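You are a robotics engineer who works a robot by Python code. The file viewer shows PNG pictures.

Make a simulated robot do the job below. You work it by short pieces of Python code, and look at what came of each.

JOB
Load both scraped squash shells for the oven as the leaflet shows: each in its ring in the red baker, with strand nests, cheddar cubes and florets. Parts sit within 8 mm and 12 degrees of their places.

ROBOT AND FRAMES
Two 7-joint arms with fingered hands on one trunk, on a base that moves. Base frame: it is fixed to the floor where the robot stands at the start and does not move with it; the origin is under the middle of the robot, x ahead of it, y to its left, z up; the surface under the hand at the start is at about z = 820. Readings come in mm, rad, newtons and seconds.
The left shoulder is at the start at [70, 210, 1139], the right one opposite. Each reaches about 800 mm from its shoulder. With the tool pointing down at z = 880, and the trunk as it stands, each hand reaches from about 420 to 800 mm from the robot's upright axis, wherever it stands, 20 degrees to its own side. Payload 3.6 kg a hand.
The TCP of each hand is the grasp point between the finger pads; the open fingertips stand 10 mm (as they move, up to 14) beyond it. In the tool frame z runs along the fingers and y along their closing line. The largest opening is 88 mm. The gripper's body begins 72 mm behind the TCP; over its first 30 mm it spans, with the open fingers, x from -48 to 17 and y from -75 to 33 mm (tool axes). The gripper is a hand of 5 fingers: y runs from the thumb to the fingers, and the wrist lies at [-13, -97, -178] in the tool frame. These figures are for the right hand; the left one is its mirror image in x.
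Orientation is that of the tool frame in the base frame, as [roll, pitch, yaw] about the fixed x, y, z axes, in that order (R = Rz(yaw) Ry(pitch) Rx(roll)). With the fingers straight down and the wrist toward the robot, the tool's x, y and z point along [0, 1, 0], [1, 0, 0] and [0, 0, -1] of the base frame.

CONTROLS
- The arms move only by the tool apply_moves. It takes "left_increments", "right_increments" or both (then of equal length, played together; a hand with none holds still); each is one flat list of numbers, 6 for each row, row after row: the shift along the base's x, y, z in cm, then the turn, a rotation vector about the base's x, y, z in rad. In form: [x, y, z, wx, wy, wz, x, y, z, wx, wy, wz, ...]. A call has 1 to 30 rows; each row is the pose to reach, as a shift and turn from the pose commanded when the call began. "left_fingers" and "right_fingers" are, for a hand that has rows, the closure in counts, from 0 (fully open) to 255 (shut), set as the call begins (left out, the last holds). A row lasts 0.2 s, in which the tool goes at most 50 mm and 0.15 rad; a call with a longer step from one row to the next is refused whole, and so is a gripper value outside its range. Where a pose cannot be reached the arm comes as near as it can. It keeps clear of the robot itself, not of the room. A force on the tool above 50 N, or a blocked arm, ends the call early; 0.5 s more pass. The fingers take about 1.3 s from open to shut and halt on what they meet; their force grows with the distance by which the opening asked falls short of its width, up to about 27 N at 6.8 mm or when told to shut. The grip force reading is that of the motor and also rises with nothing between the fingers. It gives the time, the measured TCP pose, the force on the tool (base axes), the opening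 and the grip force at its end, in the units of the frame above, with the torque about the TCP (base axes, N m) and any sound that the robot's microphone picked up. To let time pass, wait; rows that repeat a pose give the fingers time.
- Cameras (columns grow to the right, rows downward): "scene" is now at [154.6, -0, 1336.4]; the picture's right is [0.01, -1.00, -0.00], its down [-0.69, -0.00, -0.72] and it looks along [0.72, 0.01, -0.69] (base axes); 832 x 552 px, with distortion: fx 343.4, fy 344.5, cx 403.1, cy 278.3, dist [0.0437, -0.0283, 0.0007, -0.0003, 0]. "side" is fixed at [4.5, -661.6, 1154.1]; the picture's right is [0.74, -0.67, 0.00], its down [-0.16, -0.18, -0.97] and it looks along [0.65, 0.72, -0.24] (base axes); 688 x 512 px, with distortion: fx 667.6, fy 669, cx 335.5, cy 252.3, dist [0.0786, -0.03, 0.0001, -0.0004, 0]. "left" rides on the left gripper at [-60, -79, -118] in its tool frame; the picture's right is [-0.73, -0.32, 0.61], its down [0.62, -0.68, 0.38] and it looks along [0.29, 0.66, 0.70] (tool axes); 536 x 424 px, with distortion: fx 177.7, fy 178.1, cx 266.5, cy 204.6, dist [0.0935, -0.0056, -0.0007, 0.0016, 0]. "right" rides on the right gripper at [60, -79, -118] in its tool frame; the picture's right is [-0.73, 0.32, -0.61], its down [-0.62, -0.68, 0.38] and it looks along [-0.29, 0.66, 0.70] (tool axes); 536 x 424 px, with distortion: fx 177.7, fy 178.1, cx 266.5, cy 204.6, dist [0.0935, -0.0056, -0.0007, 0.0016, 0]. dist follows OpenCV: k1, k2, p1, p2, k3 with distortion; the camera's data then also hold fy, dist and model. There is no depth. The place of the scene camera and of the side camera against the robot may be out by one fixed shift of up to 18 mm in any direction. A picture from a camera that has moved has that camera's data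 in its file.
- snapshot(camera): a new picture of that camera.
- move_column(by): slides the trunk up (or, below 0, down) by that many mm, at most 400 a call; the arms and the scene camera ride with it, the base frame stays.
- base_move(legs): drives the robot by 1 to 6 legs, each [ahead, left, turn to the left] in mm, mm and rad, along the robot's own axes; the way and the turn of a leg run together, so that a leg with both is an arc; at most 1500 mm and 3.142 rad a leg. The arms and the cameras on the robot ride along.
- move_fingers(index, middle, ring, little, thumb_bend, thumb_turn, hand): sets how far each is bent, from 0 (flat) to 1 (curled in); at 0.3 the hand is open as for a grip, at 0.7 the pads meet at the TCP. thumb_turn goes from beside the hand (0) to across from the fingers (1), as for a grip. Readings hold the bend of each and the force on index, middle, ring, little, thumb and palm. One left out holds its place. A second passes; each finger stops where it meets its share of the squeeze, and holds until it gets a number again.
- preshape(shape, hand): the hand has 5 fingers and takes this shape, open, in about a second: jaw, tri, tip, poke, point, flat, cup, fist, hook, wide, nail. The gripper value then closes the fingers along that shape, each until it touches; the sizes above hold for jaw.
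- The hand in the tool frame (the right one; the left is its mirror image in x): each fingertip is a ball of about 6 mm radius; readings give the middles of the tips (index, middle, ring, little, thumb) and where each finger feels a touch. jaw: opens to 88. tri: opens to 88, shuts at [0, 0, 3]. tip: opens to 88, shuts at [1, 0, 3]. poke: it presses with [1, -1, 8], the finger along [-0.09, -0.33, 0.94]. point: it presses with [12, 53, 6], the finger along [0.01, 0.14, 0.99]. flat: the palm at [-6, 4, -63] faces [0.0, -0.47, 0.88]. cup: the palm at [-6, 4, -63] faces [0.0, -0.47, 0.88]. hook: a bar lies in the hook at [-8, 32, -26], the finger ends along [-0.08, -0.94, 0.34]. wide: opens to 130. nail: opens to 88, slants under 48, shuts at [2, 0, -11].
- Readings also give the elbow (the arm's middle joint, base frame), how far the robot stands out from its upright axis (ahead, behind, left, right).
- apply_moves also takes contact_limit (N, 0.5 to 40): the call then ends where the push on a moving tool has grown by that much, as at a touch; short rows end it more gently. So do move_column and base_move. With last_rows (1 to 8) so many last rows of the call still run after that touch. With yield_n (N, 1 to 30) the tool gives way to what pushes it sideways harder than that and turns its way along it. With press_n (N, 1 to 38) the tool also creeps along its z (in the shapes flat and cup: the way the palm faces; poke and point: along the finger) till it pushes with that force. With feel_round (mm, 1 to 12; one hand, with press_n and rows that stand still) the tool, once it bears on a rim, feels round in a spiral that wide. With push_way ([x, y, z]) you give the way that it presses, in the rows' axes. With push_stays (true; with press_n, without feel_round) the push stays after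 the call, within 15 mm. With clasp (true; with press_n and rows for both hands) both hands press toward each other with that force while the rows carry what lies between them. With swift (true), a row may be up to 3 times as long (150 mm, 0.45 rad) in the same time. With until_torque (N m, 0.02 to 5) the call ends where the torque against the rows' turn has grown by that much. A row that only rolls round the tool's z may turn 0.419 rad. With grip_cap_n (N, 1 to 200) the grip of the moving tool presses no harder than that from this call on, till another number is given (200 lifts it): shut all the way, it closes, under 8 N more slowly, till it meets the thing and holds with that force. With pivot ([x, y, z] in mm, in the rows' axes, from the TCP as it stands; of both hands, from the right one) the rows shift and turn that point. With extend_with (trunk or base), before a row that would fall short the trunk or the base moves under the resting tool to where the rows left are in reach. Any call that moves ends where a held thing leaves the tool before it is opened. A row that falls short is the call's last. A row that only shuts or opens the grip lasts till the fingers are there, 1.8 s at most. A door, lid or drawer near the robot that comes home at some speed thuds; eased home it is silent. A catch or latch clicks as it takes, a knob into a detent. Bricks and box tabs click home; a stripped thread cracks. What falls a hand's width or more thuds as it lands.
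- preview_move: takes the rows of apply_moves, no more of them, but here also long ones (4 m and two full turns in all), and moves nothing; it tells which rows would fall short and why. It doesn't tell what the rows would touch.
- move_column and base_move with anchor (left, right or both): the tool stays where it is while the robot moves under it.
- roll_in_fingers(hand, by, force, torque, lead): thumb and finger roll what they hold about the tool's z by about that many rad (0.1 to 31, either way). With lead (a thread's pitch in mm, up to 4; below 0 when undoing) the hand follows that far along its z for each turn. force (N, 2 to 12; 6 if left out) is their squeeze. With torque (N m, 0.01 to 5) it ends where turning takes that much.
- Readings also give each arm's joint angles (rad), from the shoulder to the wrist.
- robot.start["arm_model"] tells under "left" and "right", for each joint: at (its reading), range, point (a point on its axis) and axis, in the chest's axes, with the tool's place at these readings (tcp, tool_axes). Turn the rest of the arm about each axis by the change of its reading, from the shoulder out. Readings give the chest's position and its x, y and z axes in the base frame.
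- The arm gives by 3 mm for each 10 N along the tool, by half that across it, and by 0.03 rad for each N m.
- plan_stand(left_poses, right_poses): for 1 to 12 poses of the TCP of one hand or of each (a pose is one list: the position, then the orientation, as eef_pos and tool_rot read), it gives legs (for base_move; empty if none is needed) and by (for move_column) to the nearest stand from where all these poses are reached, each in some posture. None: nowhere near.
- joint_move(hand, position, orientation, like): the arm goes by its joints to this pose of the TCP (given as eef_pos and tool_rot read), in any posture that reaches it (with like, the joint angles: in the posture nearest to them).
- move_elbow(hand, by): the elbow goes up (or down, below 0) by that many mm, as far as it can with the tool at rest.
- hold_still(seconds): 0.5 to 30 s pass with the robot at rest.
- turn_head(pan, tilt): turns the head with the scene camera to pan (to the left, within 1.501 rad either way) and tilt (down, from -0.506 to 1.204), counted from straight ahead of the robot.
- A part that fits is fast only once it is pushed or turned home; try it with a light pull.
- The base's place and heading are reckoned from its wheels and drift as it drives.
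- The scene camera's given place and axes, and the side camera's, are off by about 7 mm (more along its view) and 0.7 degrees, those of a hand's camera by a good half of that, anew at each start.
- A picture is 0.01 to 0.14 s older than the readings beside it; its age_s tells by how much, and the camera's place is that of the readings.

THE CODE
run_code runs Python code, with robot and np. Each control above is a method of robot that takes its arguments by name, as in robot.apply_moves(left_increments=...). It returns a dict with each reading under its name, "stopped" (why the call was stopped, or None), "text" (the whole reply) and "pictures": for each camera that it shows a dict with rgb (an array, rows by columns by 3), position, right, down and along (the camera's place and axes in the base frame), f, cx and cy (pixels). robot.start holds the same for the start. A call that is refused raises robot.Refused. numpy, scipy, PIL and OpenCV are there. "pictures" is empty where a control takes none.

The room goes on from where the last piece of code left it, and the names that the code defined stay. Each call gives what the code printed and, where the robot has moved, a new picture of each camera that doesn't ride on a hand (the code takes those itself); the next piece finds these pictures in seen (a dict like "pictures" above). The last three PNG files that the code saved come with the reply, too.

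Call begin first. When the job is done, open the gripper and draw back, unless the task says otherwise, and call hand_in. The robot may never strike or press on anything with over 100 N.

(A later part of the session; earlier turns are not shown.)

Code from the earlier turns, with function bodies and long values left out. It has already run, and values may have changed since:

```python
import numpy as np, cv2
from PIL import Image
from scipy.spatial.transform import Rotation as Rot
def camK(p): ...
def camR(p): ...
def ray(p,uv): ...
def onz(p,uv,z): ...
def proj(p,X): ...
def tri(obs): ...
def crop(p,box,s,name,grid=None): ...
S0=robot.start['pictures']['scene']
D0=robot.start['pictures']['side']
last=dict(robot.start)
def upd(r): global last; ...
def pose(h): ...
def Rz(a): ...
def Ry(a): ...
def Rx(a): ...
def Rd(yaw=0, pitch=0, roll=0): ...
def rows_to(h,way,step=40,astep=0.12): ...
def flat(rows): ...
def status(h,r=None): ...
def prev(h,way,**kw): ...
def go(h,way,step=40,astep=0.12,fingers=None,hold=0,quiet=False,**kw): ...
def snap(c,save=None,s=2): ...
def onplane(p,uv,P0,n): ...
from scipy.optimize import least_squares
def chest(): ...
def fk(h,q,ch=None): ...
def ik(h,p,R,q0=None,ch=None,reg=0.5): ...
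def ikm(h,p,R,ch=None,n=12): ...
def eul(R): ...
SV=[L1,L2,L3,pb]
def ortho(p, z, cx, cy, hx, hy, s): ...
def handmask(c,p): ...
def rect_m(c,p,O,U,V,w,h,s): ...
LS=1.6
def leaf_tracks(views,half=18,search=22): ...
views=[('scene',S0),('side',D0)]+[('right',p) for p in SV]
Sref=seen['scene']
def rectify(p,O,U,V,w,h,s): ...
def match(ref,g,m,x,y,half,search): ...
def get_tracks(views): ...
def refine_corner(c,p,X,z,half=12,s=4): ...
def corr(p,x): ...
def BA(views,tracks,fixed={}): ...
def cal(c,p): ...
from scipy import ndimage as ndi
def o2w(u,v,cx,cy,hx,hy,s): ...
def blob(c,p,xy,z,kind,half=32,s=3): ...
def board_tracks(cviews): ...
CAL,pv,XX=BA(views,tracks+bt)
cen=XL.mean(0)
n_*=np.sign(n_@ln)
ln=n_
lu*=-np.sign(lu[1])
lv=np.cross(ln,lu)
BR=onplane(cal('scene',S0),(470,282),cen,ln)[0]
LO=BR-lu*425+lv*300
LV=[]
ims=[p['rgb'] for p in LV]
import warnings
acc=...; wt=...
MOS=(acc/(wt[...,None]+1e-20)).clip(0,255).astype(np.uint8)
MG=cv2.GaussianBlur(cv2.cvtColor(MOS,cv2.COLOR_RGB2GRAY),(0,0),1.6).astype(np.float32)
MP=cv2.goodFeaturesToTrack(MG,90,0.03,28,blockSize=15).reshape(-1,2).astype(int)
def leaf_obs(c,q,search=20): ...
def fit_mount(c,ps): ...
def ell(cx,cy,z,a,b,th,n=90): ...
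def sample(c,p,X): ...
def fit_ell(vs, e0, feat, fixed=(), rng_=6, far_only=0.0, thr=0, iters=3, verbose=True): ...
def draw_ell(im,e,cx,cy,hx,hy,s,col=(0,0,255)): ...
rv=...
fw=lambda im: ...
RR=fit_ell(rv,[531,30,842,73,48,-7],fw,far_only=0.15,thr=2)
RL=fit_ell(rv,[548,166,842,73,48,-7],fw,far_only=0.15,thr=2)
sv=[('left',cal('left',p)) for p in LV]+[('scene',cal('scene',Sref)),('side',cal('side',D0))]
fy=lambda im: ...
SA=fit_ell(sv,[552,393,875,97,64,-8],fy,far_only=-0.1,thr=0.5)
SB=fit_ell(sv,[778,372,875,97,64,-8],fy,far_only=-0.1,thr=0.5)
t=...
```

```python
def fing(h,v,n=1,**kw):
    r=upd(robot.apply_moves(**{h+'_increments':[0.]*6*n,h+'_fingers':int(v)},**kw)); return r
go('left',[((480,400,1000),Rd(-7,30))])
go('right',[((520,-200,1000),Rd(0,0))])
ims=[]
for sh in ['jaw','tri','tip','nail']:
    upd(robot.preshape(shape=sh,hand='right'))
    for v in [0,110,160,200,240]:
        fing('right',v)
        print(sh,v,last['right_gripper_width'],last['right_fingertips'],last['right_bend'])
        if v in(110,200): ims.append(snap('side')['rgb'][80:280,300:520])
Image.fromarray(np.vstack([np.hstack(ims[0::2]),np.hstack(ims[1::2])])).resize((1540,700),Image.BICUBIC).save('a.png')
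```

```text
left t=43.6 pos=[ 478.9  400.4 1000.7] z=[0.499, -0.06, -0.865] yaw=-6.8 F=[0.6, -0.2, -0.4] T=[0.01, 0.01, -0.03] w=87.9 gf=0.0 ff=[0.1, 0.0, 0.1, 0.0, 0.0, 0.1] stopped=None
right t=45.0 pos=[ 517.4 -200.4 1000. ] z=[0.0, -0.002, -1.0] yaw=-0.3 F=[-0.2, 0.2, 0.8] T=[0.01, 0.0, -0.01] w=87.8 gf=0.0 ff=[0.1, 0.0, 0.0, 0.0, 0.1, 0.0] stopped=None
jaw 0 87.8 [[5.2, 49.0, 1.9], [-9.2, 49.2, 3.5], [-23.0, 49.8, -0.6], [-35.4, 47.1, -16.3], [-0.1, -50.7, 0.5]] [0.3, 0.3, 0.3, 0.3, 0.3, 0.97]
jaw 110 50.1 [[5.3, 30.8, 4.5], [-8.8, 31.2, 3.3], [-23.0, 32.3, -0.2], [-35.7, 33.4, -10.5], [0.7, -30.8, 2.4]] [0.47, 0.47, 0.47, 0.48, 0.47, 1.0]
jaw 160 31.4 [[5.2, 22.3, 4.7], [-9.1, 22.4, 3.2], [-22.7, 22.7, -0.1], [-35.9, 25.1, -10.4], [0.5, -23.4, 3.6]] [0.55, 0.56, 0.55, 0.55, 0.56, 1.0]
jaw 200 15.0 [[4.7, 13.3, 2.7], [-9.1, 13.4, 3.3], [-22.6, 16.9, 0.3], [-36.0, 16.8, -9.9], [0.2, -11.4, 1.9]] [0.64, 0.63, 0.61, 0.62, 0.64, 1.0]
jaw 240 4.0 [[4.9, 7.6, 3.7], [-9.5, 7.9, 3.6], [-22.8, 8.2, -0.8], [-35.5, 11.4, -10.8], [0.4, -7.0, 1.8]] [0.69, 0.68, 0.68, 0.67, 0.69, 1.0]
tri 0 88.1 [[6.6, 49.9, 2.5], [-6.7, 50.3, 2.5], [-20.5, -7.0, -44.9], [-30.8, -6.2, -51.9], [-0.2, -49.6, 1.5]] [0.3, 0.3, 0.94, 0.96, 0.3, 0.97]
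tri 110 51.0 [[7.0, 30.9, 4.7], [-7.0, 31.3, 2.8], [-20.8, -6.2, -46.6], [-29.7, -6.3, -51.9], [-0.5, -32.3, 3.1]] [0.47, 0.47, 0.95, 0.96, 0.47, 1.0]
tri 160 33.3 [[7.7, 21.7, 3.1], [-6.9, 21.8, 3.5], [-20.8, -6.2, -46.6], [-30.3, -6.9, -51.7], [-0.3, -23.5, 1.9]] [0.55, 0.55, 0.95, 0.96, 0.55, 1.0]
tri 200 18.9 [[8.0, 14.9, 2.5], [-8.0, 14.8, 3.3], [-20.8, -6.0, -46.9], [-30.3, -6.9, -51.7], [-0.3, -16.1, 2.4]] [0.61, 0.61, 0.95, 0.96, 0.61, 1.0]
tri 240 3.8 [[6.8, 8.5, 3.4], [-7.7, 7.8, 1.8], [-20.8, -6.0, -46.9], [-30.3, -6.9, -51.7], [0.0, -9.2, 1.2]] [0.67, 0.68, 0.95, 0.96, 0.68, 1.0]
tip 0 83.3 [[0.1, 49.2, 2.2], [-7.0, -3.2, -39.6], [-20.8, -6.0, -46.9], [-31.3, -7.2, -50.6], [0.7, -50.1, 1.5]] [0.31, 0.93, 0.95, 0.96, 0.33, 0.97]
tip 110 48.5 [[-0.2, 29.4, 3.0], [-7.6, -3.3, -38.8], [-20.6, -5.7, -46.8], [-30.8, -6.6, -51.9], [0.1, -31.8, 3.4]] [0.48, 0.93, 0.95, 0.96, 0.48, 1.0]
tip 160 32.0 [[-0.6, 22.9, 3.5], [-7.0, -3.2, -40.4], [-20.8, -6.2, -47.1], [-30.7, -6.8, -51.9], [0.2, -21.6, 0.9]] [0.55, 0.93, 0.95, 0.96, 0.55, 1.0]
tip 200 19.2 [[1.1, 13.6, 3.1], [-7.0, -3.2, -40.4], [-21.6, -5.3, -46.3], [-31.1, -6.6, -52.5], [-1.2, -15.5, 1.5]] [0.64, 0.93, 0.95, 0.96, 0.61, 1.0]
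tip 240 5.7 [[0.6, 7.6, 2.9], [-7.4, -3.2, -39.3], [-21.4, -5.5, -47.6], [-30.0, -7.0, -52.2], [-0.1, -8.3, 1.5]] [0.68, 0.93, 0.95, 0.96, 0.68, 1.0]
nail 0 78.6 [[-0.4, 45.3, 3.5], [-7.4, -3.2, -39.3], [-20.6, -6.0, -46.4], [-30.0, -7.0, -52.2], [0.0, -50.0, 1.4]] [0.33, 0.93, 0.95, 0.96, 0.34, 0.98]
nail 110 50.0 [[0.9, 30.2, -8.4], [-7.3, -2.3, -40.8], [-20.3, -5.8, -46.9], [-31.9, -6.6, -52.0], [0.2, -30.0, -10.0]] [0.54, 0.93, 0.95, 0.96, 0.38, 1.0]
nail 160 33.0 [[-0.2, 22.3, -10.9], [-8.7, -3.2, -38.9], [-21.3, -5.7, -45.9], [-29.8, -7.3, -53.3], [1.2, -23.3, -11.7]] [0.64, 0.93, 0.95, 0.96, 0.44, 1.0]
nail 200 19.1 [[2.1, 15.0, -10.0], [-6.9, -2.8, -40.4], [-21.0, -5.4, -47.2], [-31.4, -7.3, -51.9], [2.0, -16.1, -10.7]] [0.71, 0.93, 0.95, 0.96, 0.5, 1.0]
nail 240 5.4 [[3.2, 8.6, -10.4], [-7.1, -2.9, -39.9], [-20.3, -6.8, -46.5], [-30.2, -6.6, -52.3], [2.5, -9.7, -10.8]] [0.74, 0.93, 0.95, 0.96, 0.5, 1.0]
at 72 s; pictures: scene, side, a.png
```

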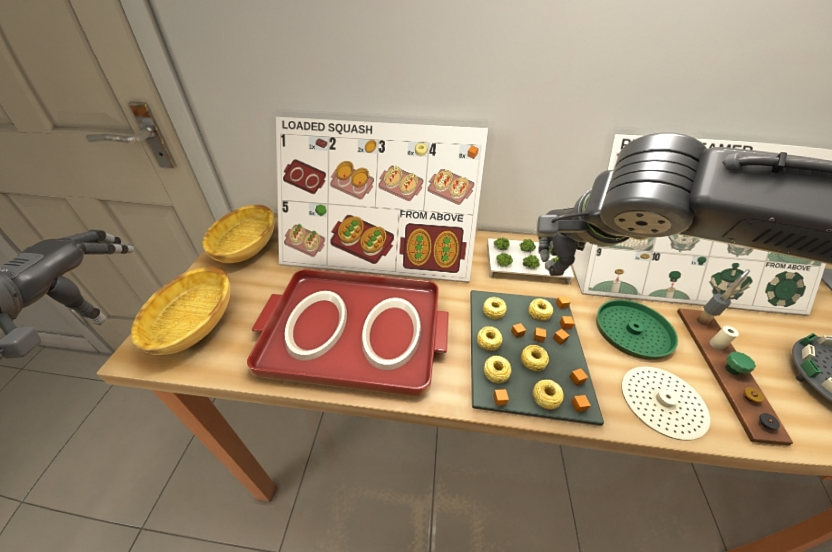

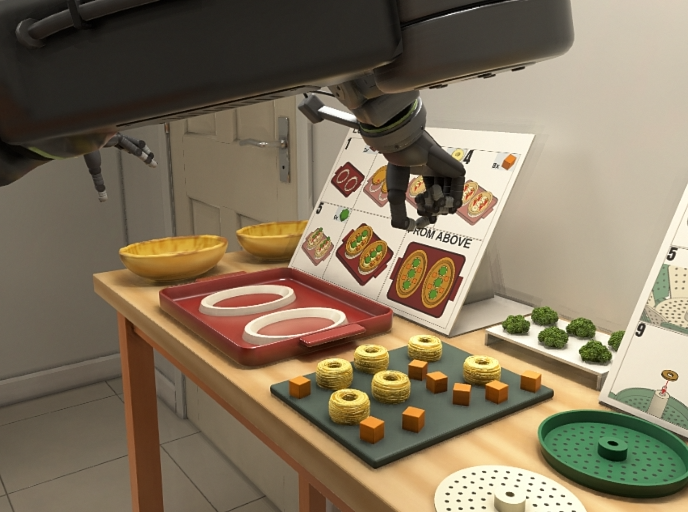

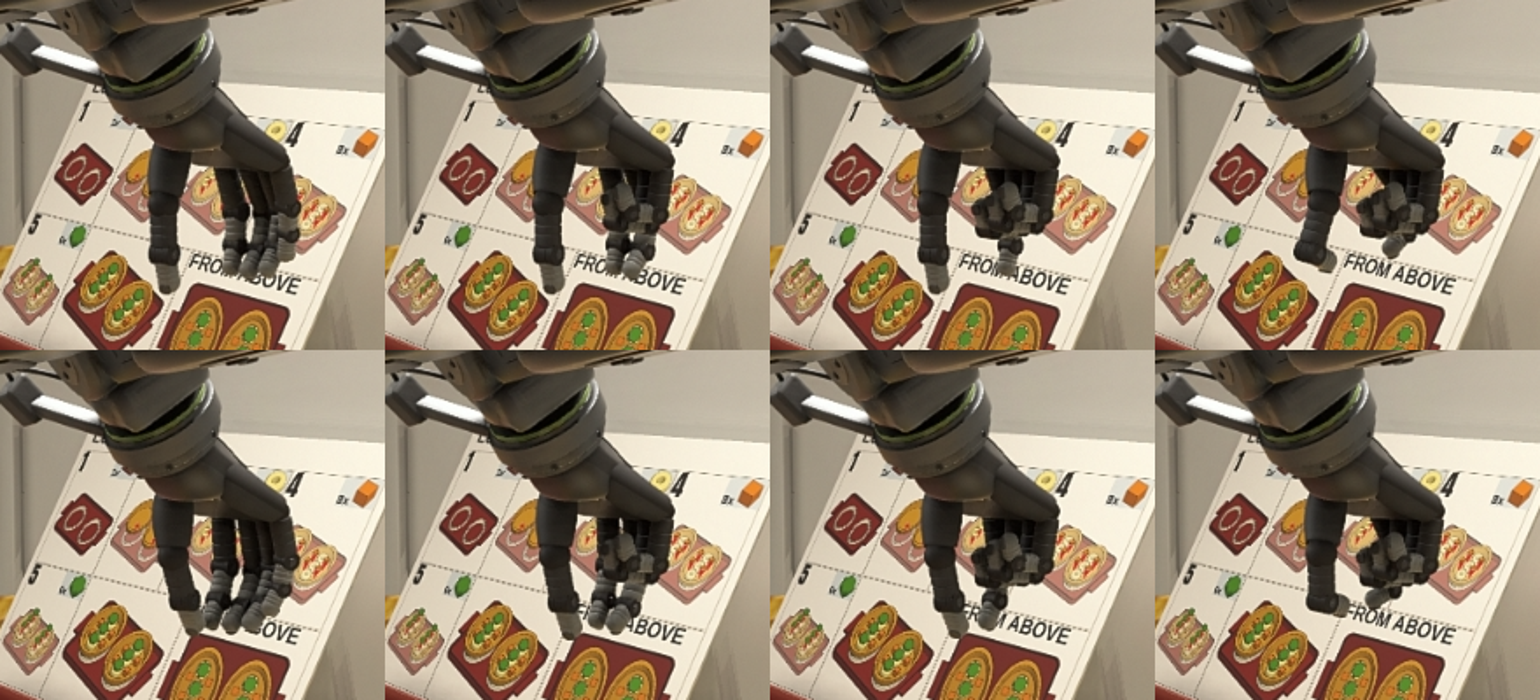

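```python
upd(robot.preshape(shape='tip',hand='right')); fing('right',200)
go('right',[((478,-268,900),Rd(0,0)),((478,-268,855),None)],step=30)
r=go('right',[((478,-268,828),None)],step=3,contact_limit=1.5)
print(r['text'][:1500])
p,R=pose('right'); print(p+np.array(last['right_fingertips'])@R.T)
go('right',[((478,-268,900),None),((520,-260,1020),Rd(0,10))])
def axis(th): return np.array([np.cos(np.radians(th)),np.sin(np.radians(th)),0])
SA=np.array([552.7,393.7,873,98.7,65.5,-8]); SB=np.array([781,373,873,98.7,65.5,-8])
GP=35
gA=np.r_[SA[:2],858]-87*axis(SA[5]); gB=np.r_[SB[:2],858]-87*axis(SB[5])
pR=np.r_[RR[:2],862]-87*axis(-7.1); pL=np.r_[RL[:2],862]-87*axis(-7.1)
print(gA,gB,pR,pL)
prev('left',[(gA,Rd(-8,GP)),(gA+[0,0,70],None),(pR+[0,0,70],Rd(-7.1,GP)),(pR,None)])
prev('left',[(gB+[0,0,60],Rd(-8,GP)),(gB,None),(gB+[0,0,70],None),(gA+[0,0,70],None),(pL+[0,0,70],Rd(-7.1,GP)),(pL,None)])
```

```text
right t=77.2 pos=[ 475.9 -267.1  854.4] z=[-0.002, 0.0, -1.0] yaw=-0.1 F=[-0.1, -0.3, -0.5] T=[0.0, -0.02, 0.0] w=18.9 gf=0.1 ff=[0.0, 0.1, 0.0, 0.0, 0.0, 0.0] stopped=None
right t=79.2 pos=[ 479.2 -269.   839.6] z=[-0.002, 0.0, -1.0] yaw=-0.2 F=[-0.4, 0.0, 0.0] T=[0.01, -0.03, 0.0] w=20.3 gf=0.1 ff=[0.0, 0.0, 0.0, 0.1, 0.0, 0.0] stopped=stopped in row 7 (right hand): the force on the tool changed by as much as was asked; the commanded pose now lies on the row's line, as far along as the tool got
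time_s: 79.2
left_eef_pos: [478.8, 399.3, 1000.5]
left_tool_rot: [2.615, 0.0, 1.452]
left_ft_force: [-0.2, 0.4, 0.1]
left_torque: [0.0, -0.01, 0.0]
left_gripper_width: 87.9
left_grip_force: 0.1
left_shape: jaw
left_bend: [0.3, 0.3, 0.3, 0.3, 0.3, 0.97]
left_finger forces: [0.1, 0.1, 0.0, 0.0, 0.0, 0.0]
left_fingertips: [[-4.8, 49.1, 1.7], [9.3, 49.8, 3.4], [23.3, 49.8, -0.1], [36.3, 47.9, -16.2], [-0.2, -50.0, 1.3]]
left_joint angles: [1.993, 1.833, -2.016, 2.19, 0.942, -0.501, 0.567]
left_elbow: [27.0, 512.7, 1100.7]
right_eef_pos: [479.2, -269.0, 839.6]
right_tool_rot: [-3.14, 0.0, 1.567]
right_ft_force: [-0.4, 0.0, 0.0]
right_torque: [0.01, -0.03, 0.0]
right_gripper_width: 20.3
right_grip_force: 0.1
right_shape: tip
right_bend: [0.61, 0.93, 0.95, 0.96, 0.61, 1.0]
right_finger forces: [0.0, 0.0, 0.0, 0.1, 0.0, 0.0]
right_fingertips: [[-0.6, 14.9, 2.9], [-7.1, -2.9, -39.9], [-21.7, -6.1, -47.1], [-30.2, -6.6, -52.3], [0.1, -14.7, 1.7]]
right_joint angles: [1.703, 1.189, -2.133, 2.14, 0.677, -0.908, 1.342]
right_elbow: [209.7, -486.2, 1134.7]
right joints allow a turn about the tool's z of: [2.094, -0.524]
trunk travel left (down, up): [-669.0, 271.0]
robot x, y, heading: [-1.7, 2.0, -0.004]
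stands out: [533.0, 267.0, 579.0, 558.0]
chest position: [2.0, 0.9, 1133.0]
chest axes: [[1.0, 0.0, -0.0018], [0.0, 1.0, -0.0003], [0.0018, 0.0003, 1.0]]
head pan, tilt: [0.007, 0.761]
stopped in row 7 (right hand): the force on the tool changed by as much as was asked; the commanded pose
[[ 494.1 -269.7  836.7]
 [ 476.3 -276.1  879.5]
 [ 473.1 -290.7  886.7]
 [ 472.6 -299.2  891.9]
 [ 464.5 -268.8  837.9]]
right t=81.0 pos=[ 519.3 -259.5 1021.3] z=[0.172, -0.002, -0.985] yaw=0.3 F=[0.6, 0.3, 0.6] T=[-0.01, 0.04, 0.02] w=20.0 gf=0.0 ff=[0.0, 0.0, 0.0, 0.1, 0.0, 0.1] stopped=None
[466.5 405.8 858. ] [694.8 385.1 858. ] [447.3  37.8 862. ] [465. 179. 862.]
left hand would fall short: row 4, 5 (row 4: joint 4 at its end (1 is at the shoulder); short by 52.0 mm and 0.0 rad; another posture of the arm reaches the last pose; with extend_with the robot looks for a place from which the rows are in reach)
left fingertips at the last pose, as now bent (base frame): [[488.0, 28.0, 888.0], [491.0, 42.0, 888.0], [491.0, 56.0, 891.0], [482.0, 70.0, 903.0], [407.0, 43.0, 832.0]]
every row is in reach
left fingertips at the last pose, as now bent (base frame): [[506.0, 169.0, 888.0], [509.0, 183.0, 888.0], [509.0, 197.0, 891.0], [500.0, 211.0, 903.0], [425.0, 185.0, 832.0]]
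at 81 s; pictures: scene, side
```

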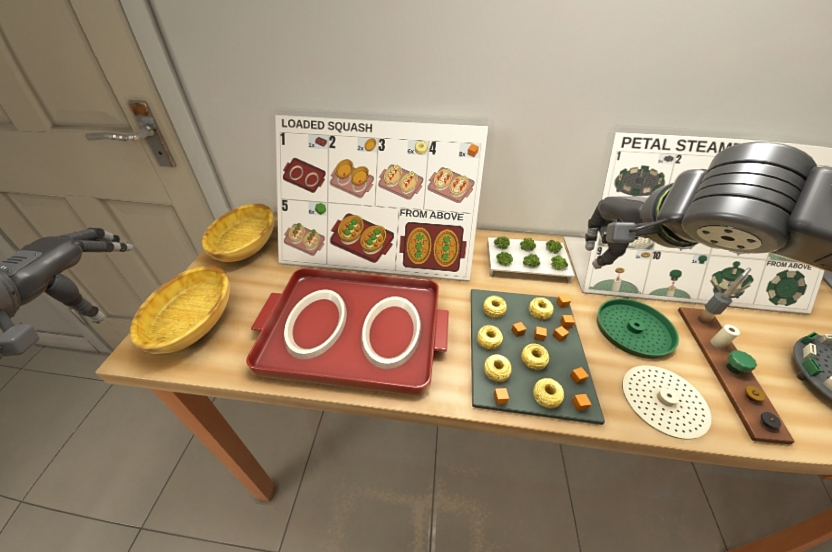

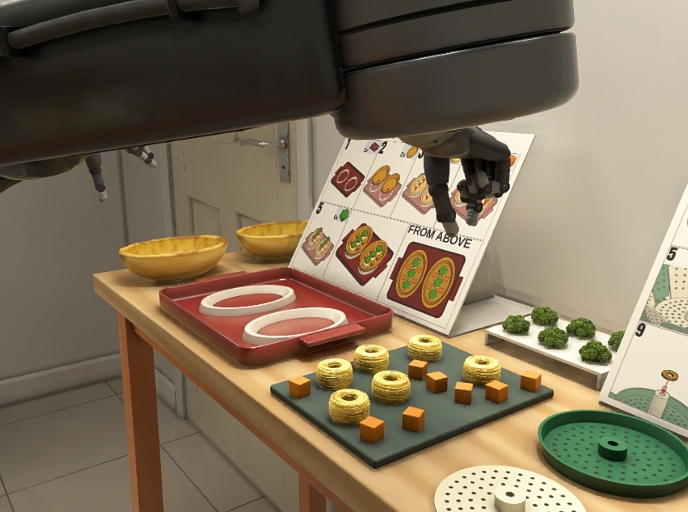

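```python
r=upd(robot.move_column(by=90)); status('left'); status('right'); print(last['chest position'])
prev('left',[(gA,Rd(-8,GP)),(gA+[0,0,70],None),(pR+[0,0,70],Rd(-7.1,GP)),(pR,None)])
upd(robot.preshape(shape='tri',hand='left'))
Rg=Rd(-8,GP); app=Rd(-8,25)[:,2]
go('left',[(gA-app*60,Rg)],fingers=120,hold=3)
print(last['left_joint angles'],last['left_elbow'],last['left_fingertips'])
A1=cal('left',snap('left'))
im=A1['rgb'].copy(); im=cv2.resize(im,None,fx=2,fy=2,interpolation=cv2.INTER_CUBIC)
def dots(im,p,X,s,col=(0,0,255),r=2,off=(0,0)):
    for u,v in proj(p,X):
        if abs(u)<5000 and abs(v)<5000: cv2.circle(im,(int(round((u-off[0]+.5)*s-.5)),int(round((v-off[1]+.5)*s-.5))),r,col,-1)
    return im
def tipsw(h):
    p,R=pose(h); return p+np.array(last[h+'_fingertips'])@R.T
dots(im,A1,ell(*SA)[0],2); dots(im,A1,tipsw('left'),2,(0,255,0),3)
Image.fromarray(im).save('a.png')
d=np.abs(snap('side')['rgb'].astype(int)-D0['rgb']).clip(0,255).astype(np.uint8); crop(d*2,(260,320,560,480),3,'b.png')
```

```text
left t=82.7 pos=[ 478.3  400.2 1090.3] z=[0.499, -0.06, -0.865] yaw=-6.8 F=[-0.6, 0.6, -0.5] T=[0.0, 0.02, 0.01] w=87.9 gf=0.0 ff=[0.0, 0.1, 0.0, 0.0, 0.0, 0.1] stopped=None
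right t=82.7 pos=[ 519.9 -260.2 1109.5] z=[0.176, 0.001, -0.984] yaw=0.3 F=[0.2, 0.2, 0.6] T=[-0.02, -0.03, 0.03] w=20.0 gf=0.0 ff=[0.1, 0.1, 0.0, 0.0, 0.0, 0.0] stopped=None
[2.0, 0.2, 1224.7]
every row is in reach
left fingertips at the last pose, as now bent (base frame): [[488.0, 27.0, 889.0], [491.0, 41.0, 888.0], [491.0, 55.0, 891.0], [482.0, 69.0, 903.0], [408.0, 43.0, 833.0]]
left t=85.8 pos=[441.8 408.4 910.4] z=[0.569, -0.079, -0.819] yaw=-8.0 F=[-0.3, -0.4, -0.1] T=[0.03, 0.01, 0.02] w=46.4 gf=0.0 ff=[0.0, 0.1, 0.0, 0.1, 0.0, 0.0] stopped=None
[1.794, 1.684, -2.578, 1.977, -1.262, -0.469, 2.583] [55.5, 517.9, 1195.5] [[-6.5, 29.1, 2.5], [5.9, 29.2, 2.8], [21.2, -6.5, -46.8], [31.0, -7.4, -51.3], [-0.6, -29.7, 3.2]]
at 86 s; pictures: scene, side, a.png, b.png
```

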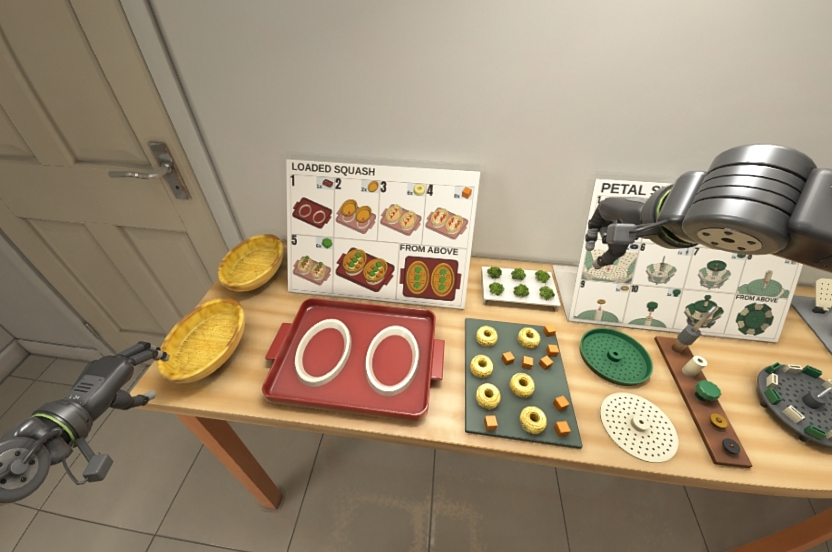

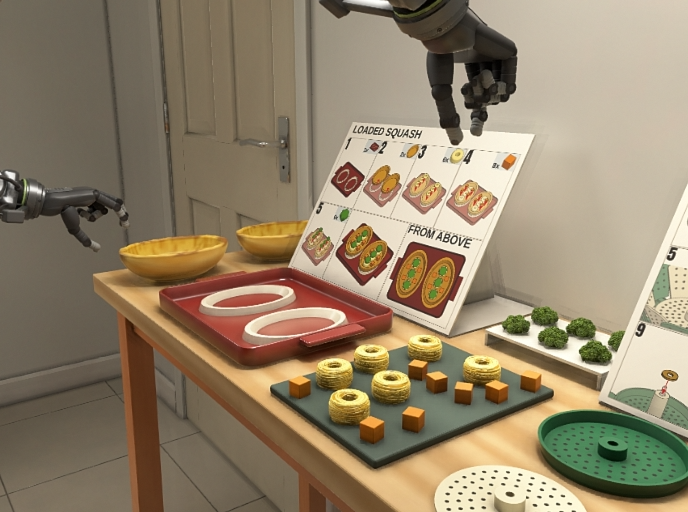

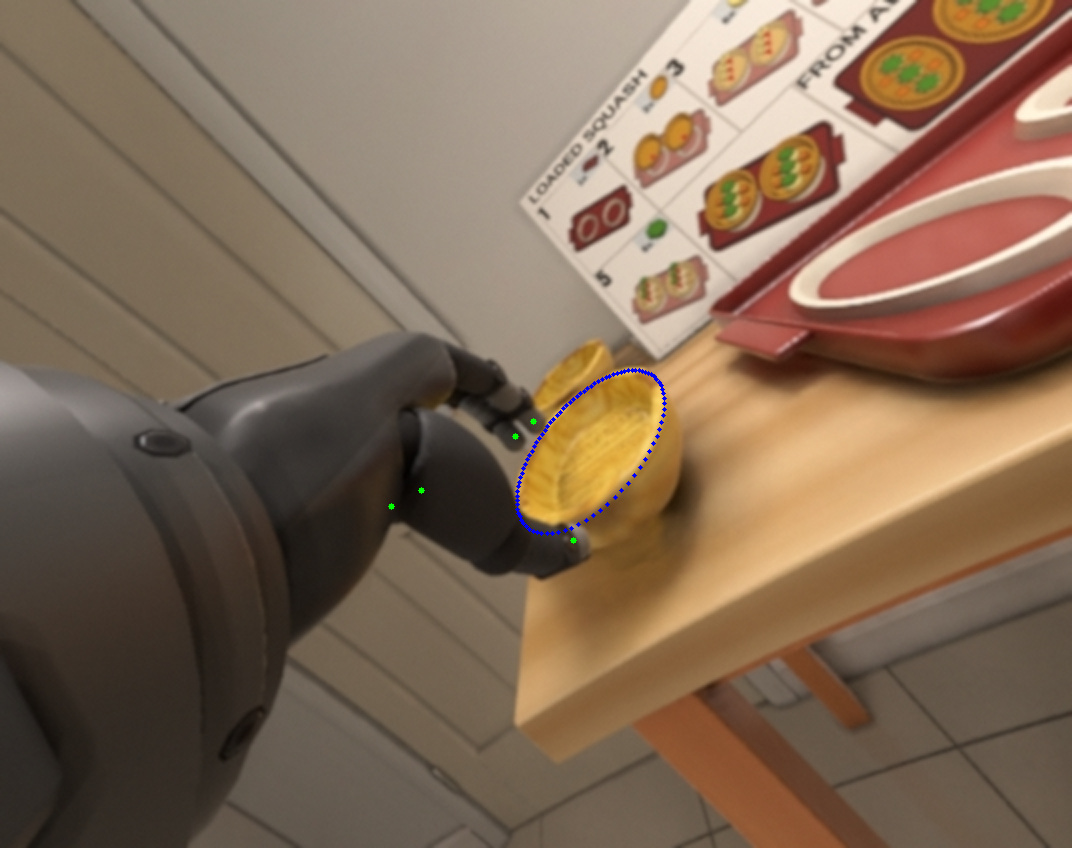

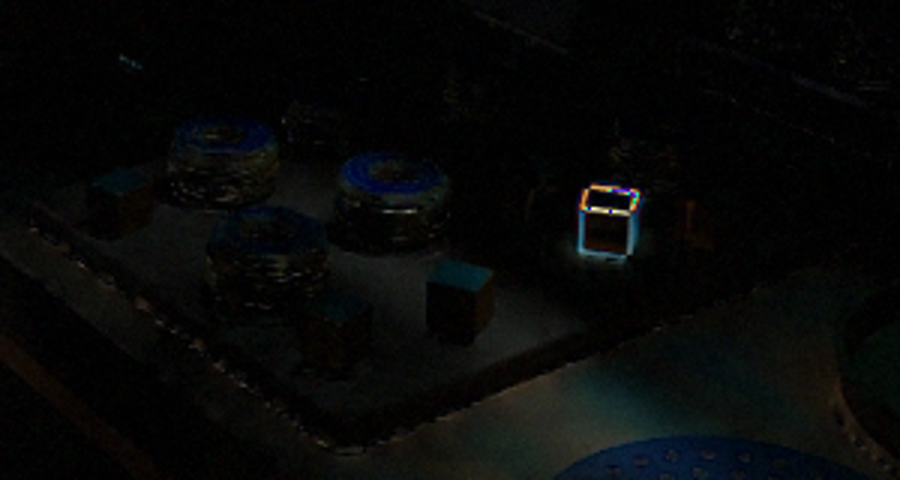

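```python
r=go('left',[(gA,Rg)],step=6,contact_limit=3)
print(tipsw('left'))
if not r['stopped']:
    r=fing('left',255,n=2,grip_cap_n=8); status('left'); print(r['text'][:900])
A2=cal('left',snap('left','a.png'))
crop(snap('side'),(40,190,250,310),5,'b.png',20)
```

```text
left t=88.7 pos=[466.1 405.1 859.7] z=[0.569, -0.08, -0.819] yaw=-8.1 F=[0.5, 0.0, -0.2] T=[-0.01, -0.03, -0.01] w=46.4 gf=0.1 ff=[0.0, 0.1, 0.0, 0.0, 0.1, 0.1] stopped=None
[[490.2 395.1 874.4]
 [492.2 407.3 874.2]
 [437.2 430.6 894.3]
 [435.3 440.7 897.5]
 [443.8 407.7 840. ]]
left t=91.4 pos=[466.4 405.1 859.5] z=[0.568, -0.078, -0.819] yaw=-8.2 F=[-0.4, 0.1, 2.4] T=[0.01, 0.01, 0.03] w=8.6 gf=6.0 ff=[2.9, 3.3, 0.1, 0.1, 4.9, 0.0] stopped=None
time_s: 91.4
left_eef_pos: [466.4, 405.1, 859.5]
left_tool_rot: [2.531, -0.003, 1.43]
left_ft_force: [-0.4, 0.1, 2.4]
left_mean force: [0.52, 0.07, 0.69]
left_torque: [0.01, 0.01, 0.03]
left_gripper_width: 8.6
left_grip_force: 6.0
left_shape: tri
left_bend: [0.66, 0.66, 1.0, 1.0, 0.65, 1.0]
left_finger forces: [2.9, 3.3, 0.1, 0.1, 4.9, 0.0]
left_fingertips: [[-6.9, 9.5, 4.1], [7.2, 10.4, 3.3], [21.1, -6.3, -52.0], [31.1, -5.7, -57.5], [-0.3, -12.5, 3.3]]
left_touch: [[-9.1, 6.1, 2.6], [8.5, 7.3, 2.5], -, -, [-1.6, -7.5, 2.4]]
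left_joint angles: [1.449, 1.422, -2.417, 1.806, -1.257, -0.695, 2.733]
left_elbow: [131.7, 511.0, 1187.3]
right_eef_pos: [518.5, -260.0, 1110.3]
right_tool_rot: [2.965, 0.0, 1.576]
right_ft_force: [-0.3, 0.4, 0.1]
right_mean force: [-0.07, 0.06, -0.1]
right_torque: [0.0, 0.03, 0.01]
right_gripper_width: 20.0
right_grip_force: 0.1
right_shape: tip
right_bend: [0.61,
at 91 s; pictures: scene, side, a.png, b.png
```

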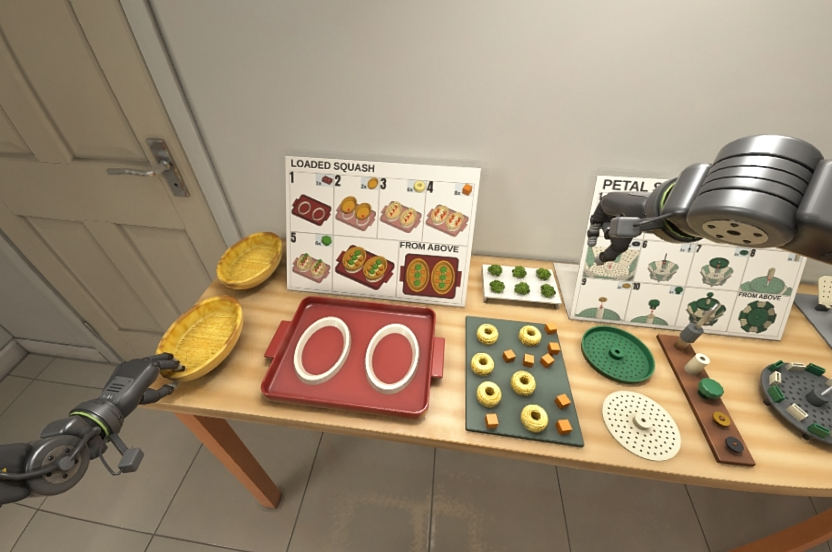

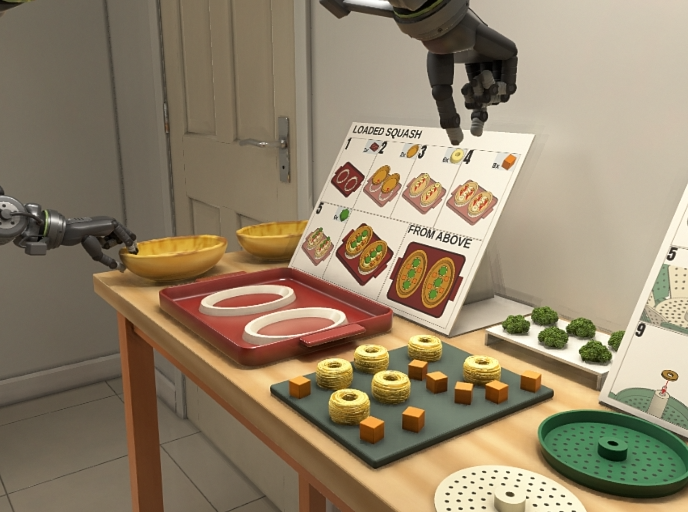

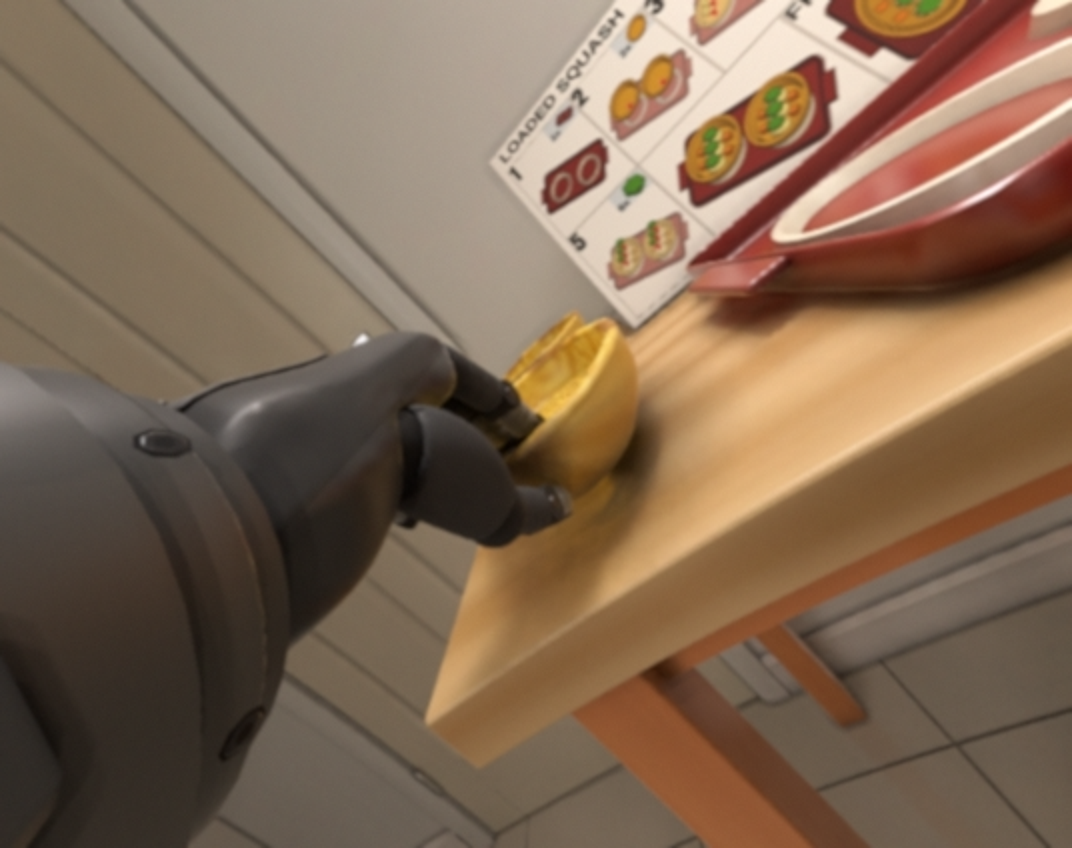

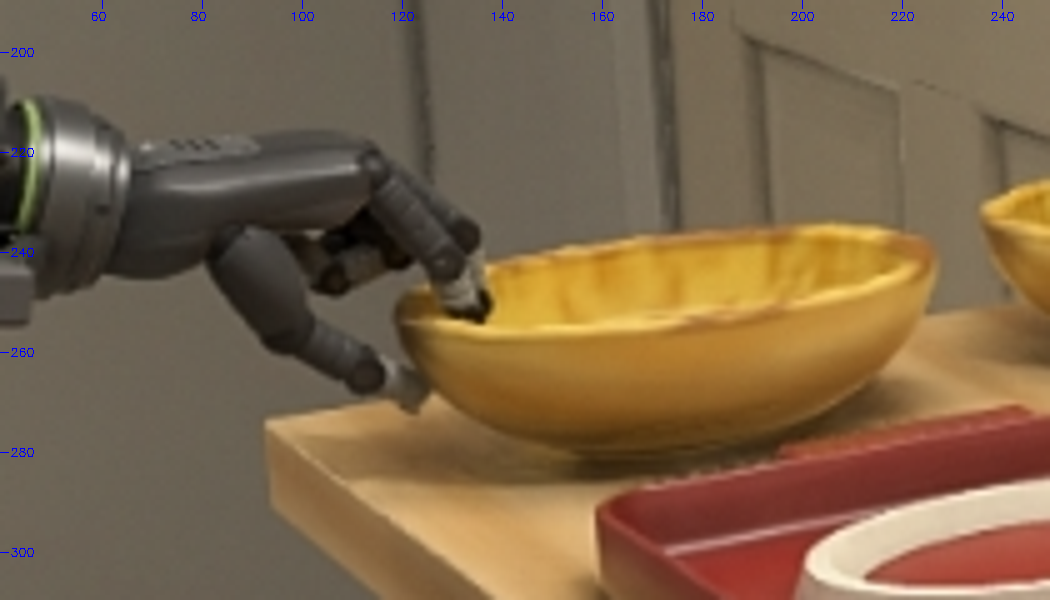

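```python
r=fing('left',255,n=3,grip_cap_n=200); status('left'); print(last['left_fingertips'],last.get('left_touch'))
s1=snap('side')
p,R=pose('left')
r=go('left',[(p+[0,0,15],None)],step=3,hold=3); print(last['left_fingertips'],last.get('left_touch'),last.get('left_mean force'))
s2=snap('side')
crop(np.vstack([s1['rgb'][195:300],s2['rgb'][195:300]]),(40,0,250,210),5,'b.png')
```

```text
left t=92.7 pos=[466.2 404.9 859.3] z=[0.568, -0.079, -0.819] yaw=-8.2 F=[-0.9, -0.5, 1.6] T=[0.03, 0.01, -0.07] w=6.5 gf=24.6 ff=[11.1, 11.1, 0.1, 0.1, 19.5, 0.0] stopped=None
[[-6.6, 7.8, 2.9], [7.9, 10.1, 4.0], [22.0, -4.1, -55.7], [31.3, -3.5, -58.5], [-0.3, -10.8, 1.8]] [[-6.9, 5.1, 2.6], [8.9, 6.8, 3.3], None, None, [-1.0, -6.9, 3.1]]
left t=94.4 pos=[467.3 406.4 873.8] z=[0.563, -0.078, -0.823] yaw=-8.1 F=[0.5, -0.3, -2.3] T=[0.01, 0.21, 0.03] w=4.8 gf=27.1 ff=[17.2, 14.2, 0.0, 0.0, 27.8, 0.0] stopped=None
[[-8.5, 8.1, 2.1], [6.1, 9.8, 3.7], [20.7, -2.4, -54.5], [31.3, -3.5, -58.5], [-1.5, -10.0, 1.7]] [[-9.4, 5.3, 1.3], [6.8, 7.9, 2.3], None, None, [-0.8, -7.0, 2.9]] [0.04, 0.34, -2.58]
at 94 s; pictures: scene, side, b.png
```

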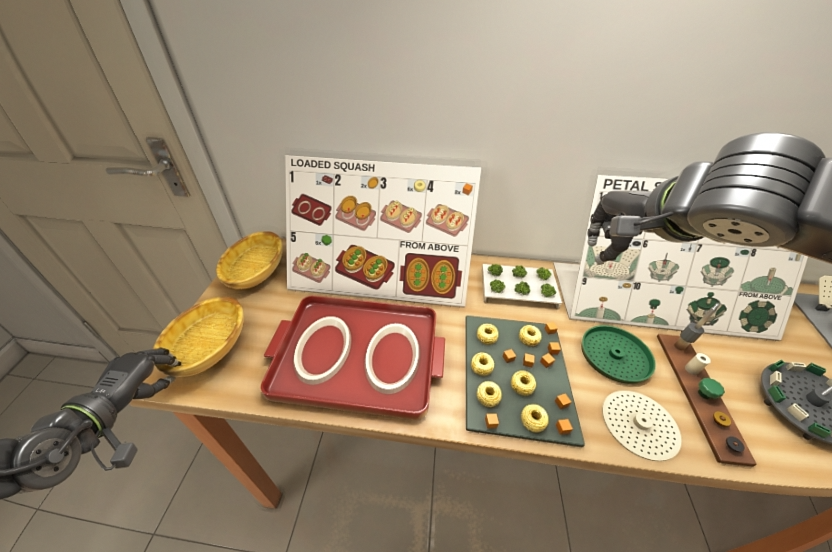

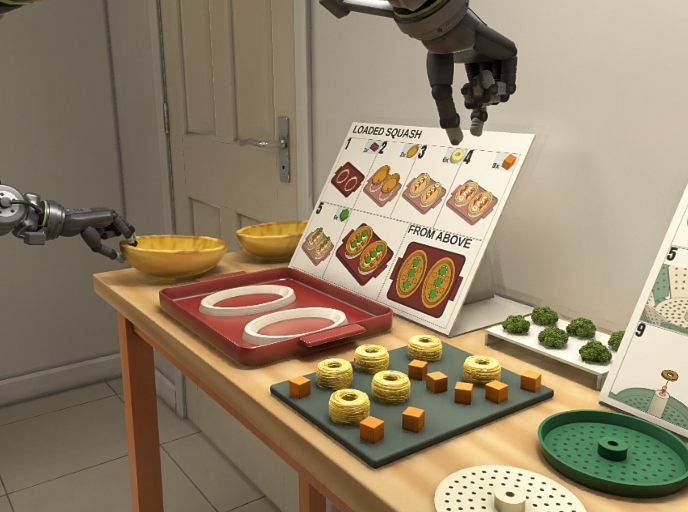

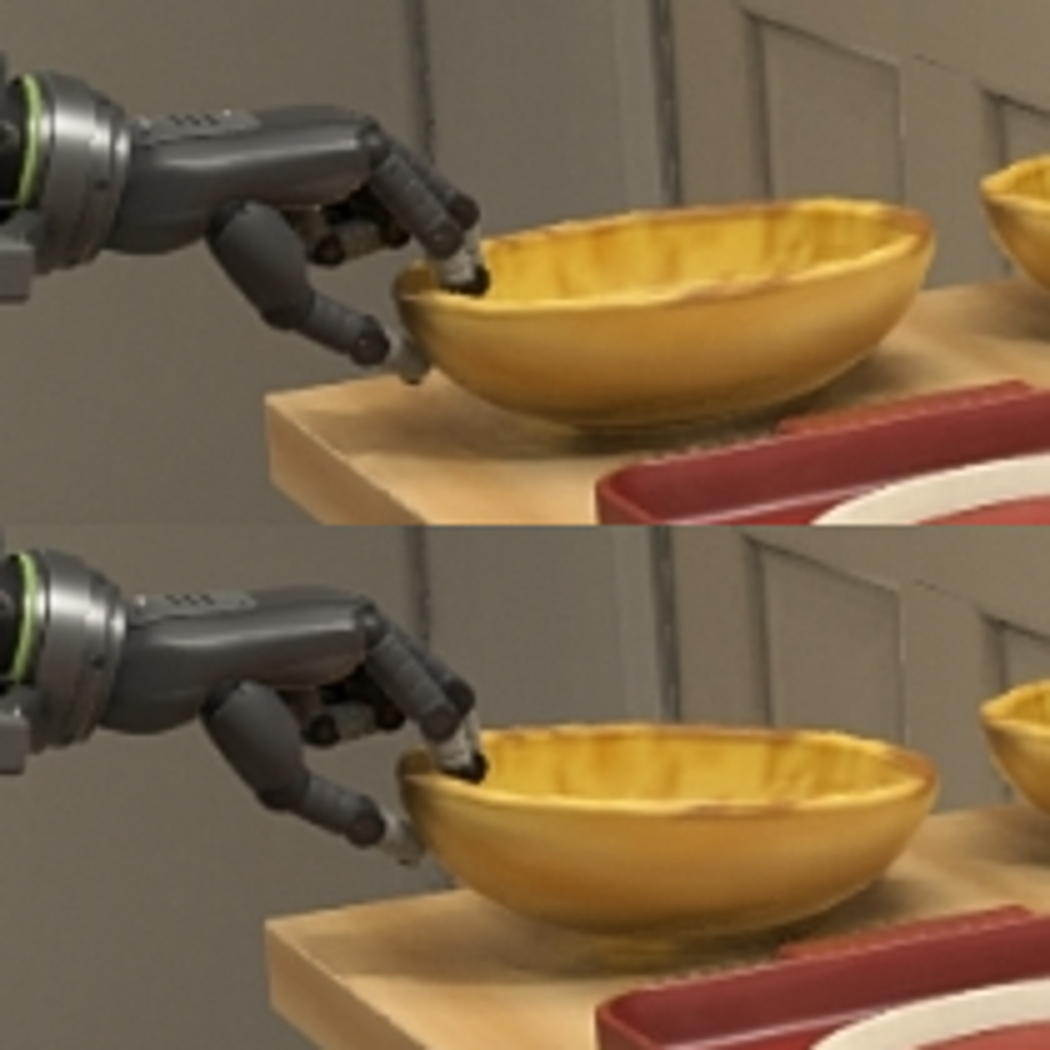

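```python
p,R=pose('left')
r=go('left',[(p+[0,0,10],Rd(-8,41))],step=2,hold=4); print(last['left_fingertips'],last.get('left_touch'),last.get('left_mean force'))
s1=snap('side')
r=upd(robot.hold_still(seconds=3)); status('left'); print(last['left_fingertips'],last.get('left_touch'),last.get('left_mean force'))
s2=snap('side')
crop(np.vstack([s1['rgb'][195:300],s2['rgb'][195:300]]),(40,0,250,210),5,'b.png')
```

```text
left t=96.3 pos=[466.5 406.9 883.5] z=[0.651, -0.098, -0.753] yaw=-7.8 F=[0.6, 0.8, -2.4] T=[0.06, 0.22, 0.03] w=4.3 gf=28.1 ff=[17.5, 15.1, 0.1, 0.0, 29.5, 0.0] stopped=None
[[-8.7, 8.2, 2.5], [5.7, 10.8, 3.9], [20.7, -2.4, -54.5], [31.3, -3.5, -58.5], [-1.5, -10.0, 1.7]] [[-8.9, 6.2, 1.7], [7.5, 7.9, 2.9], None, None, [-1.2, -6.6, 2.7]] [-0.12, -0.17, -2.49]
left t=99.3 pos=[467.  407.  883.9] z=[0.654, -0.09, -0.751] yaw=-7.8 F=[0.5, 0.2, -3.3] T=[0.0, 0.27, 0.04] w=4.7 gf=26.9 ff=[15.7, 12.1, 0.0, 0.0, 29.9, 0.0] stopped=None
[[-6.8, 9.1, 3.4], [7.1, 7.5, 2.7], [20.7, -2.4, -54.5], [31.3, -3.5, -58.5], [-5.1, -9.7, 1.6]] [[-8.7, 6.5, 2.9], [6.9, 5.1, 0.9], None, None, [-4.8, -6.6, 3.1]] [0.29, -0.11, -3.17]
at 99 s; pictures: scene, side, b.png
```

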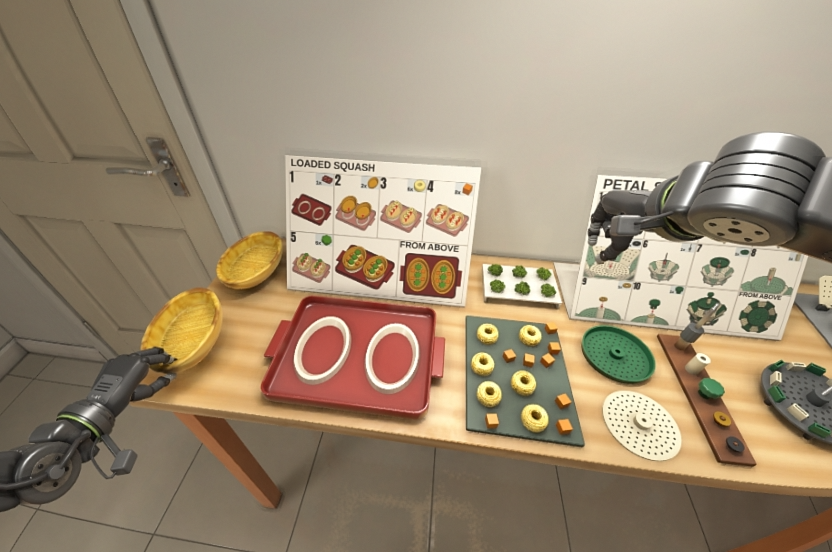

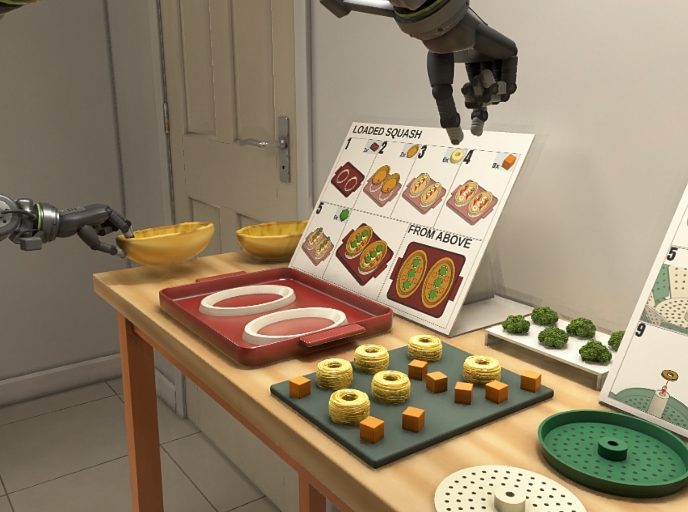

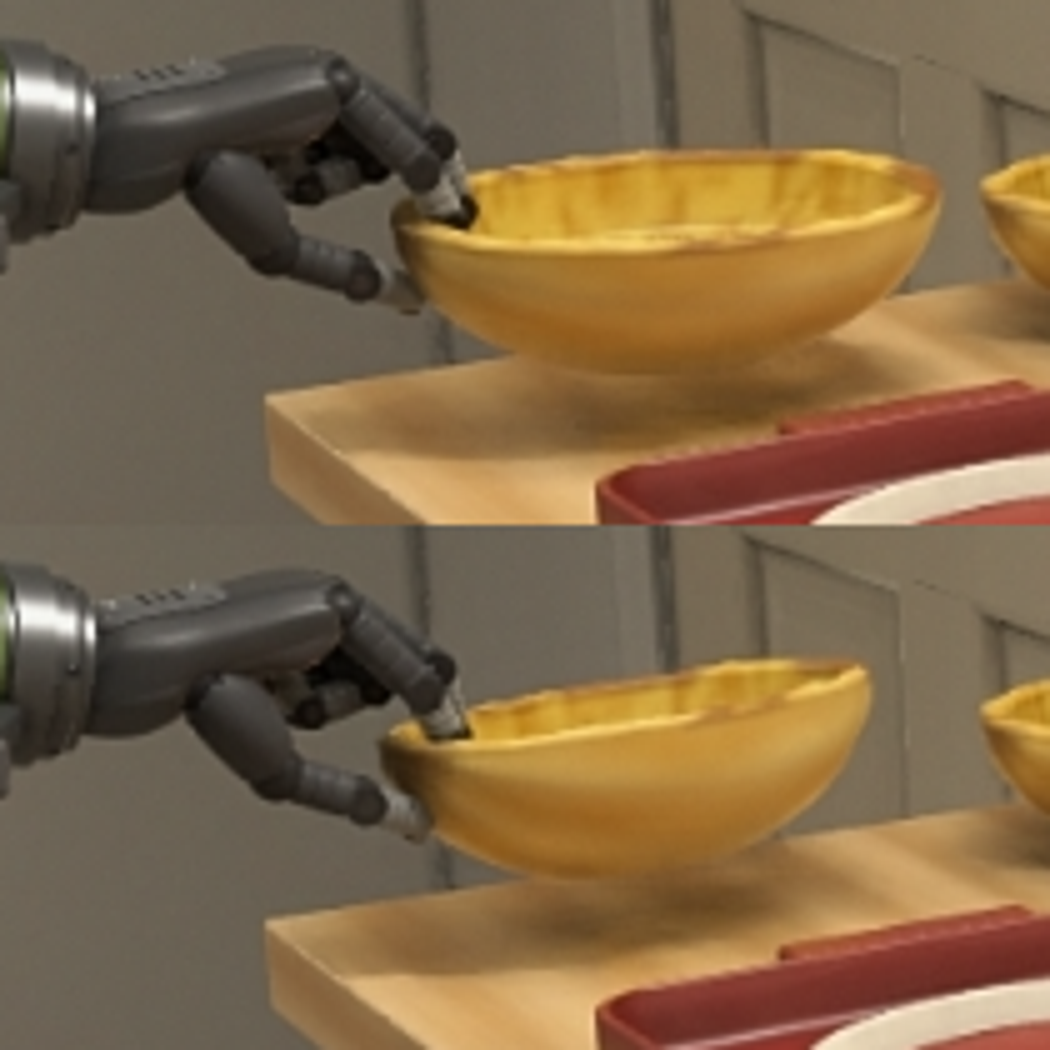

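```python
def shell_pts(c,rv,n=72,a=98.7,b=65.5):
    t=np.linspace(0,2*np.pi,n,endpoint=False); R=Rot.from_euler('ZYX',rv,degrees=True).as_matrix()
    return np.array(c)+np.c_[a*np.cos(t),b*np.sin(t),0*t]@R.T
sc_=cal('scene',seen['scene']); sd_=cal('side',seen['side'])
crop(sc_,(120,270,260,400),6,'a.png',10); crop(sd_,(100,205,240,285),7,'b.png',10)
```

```text
at 99 s; pictures: a.png, b.png
```

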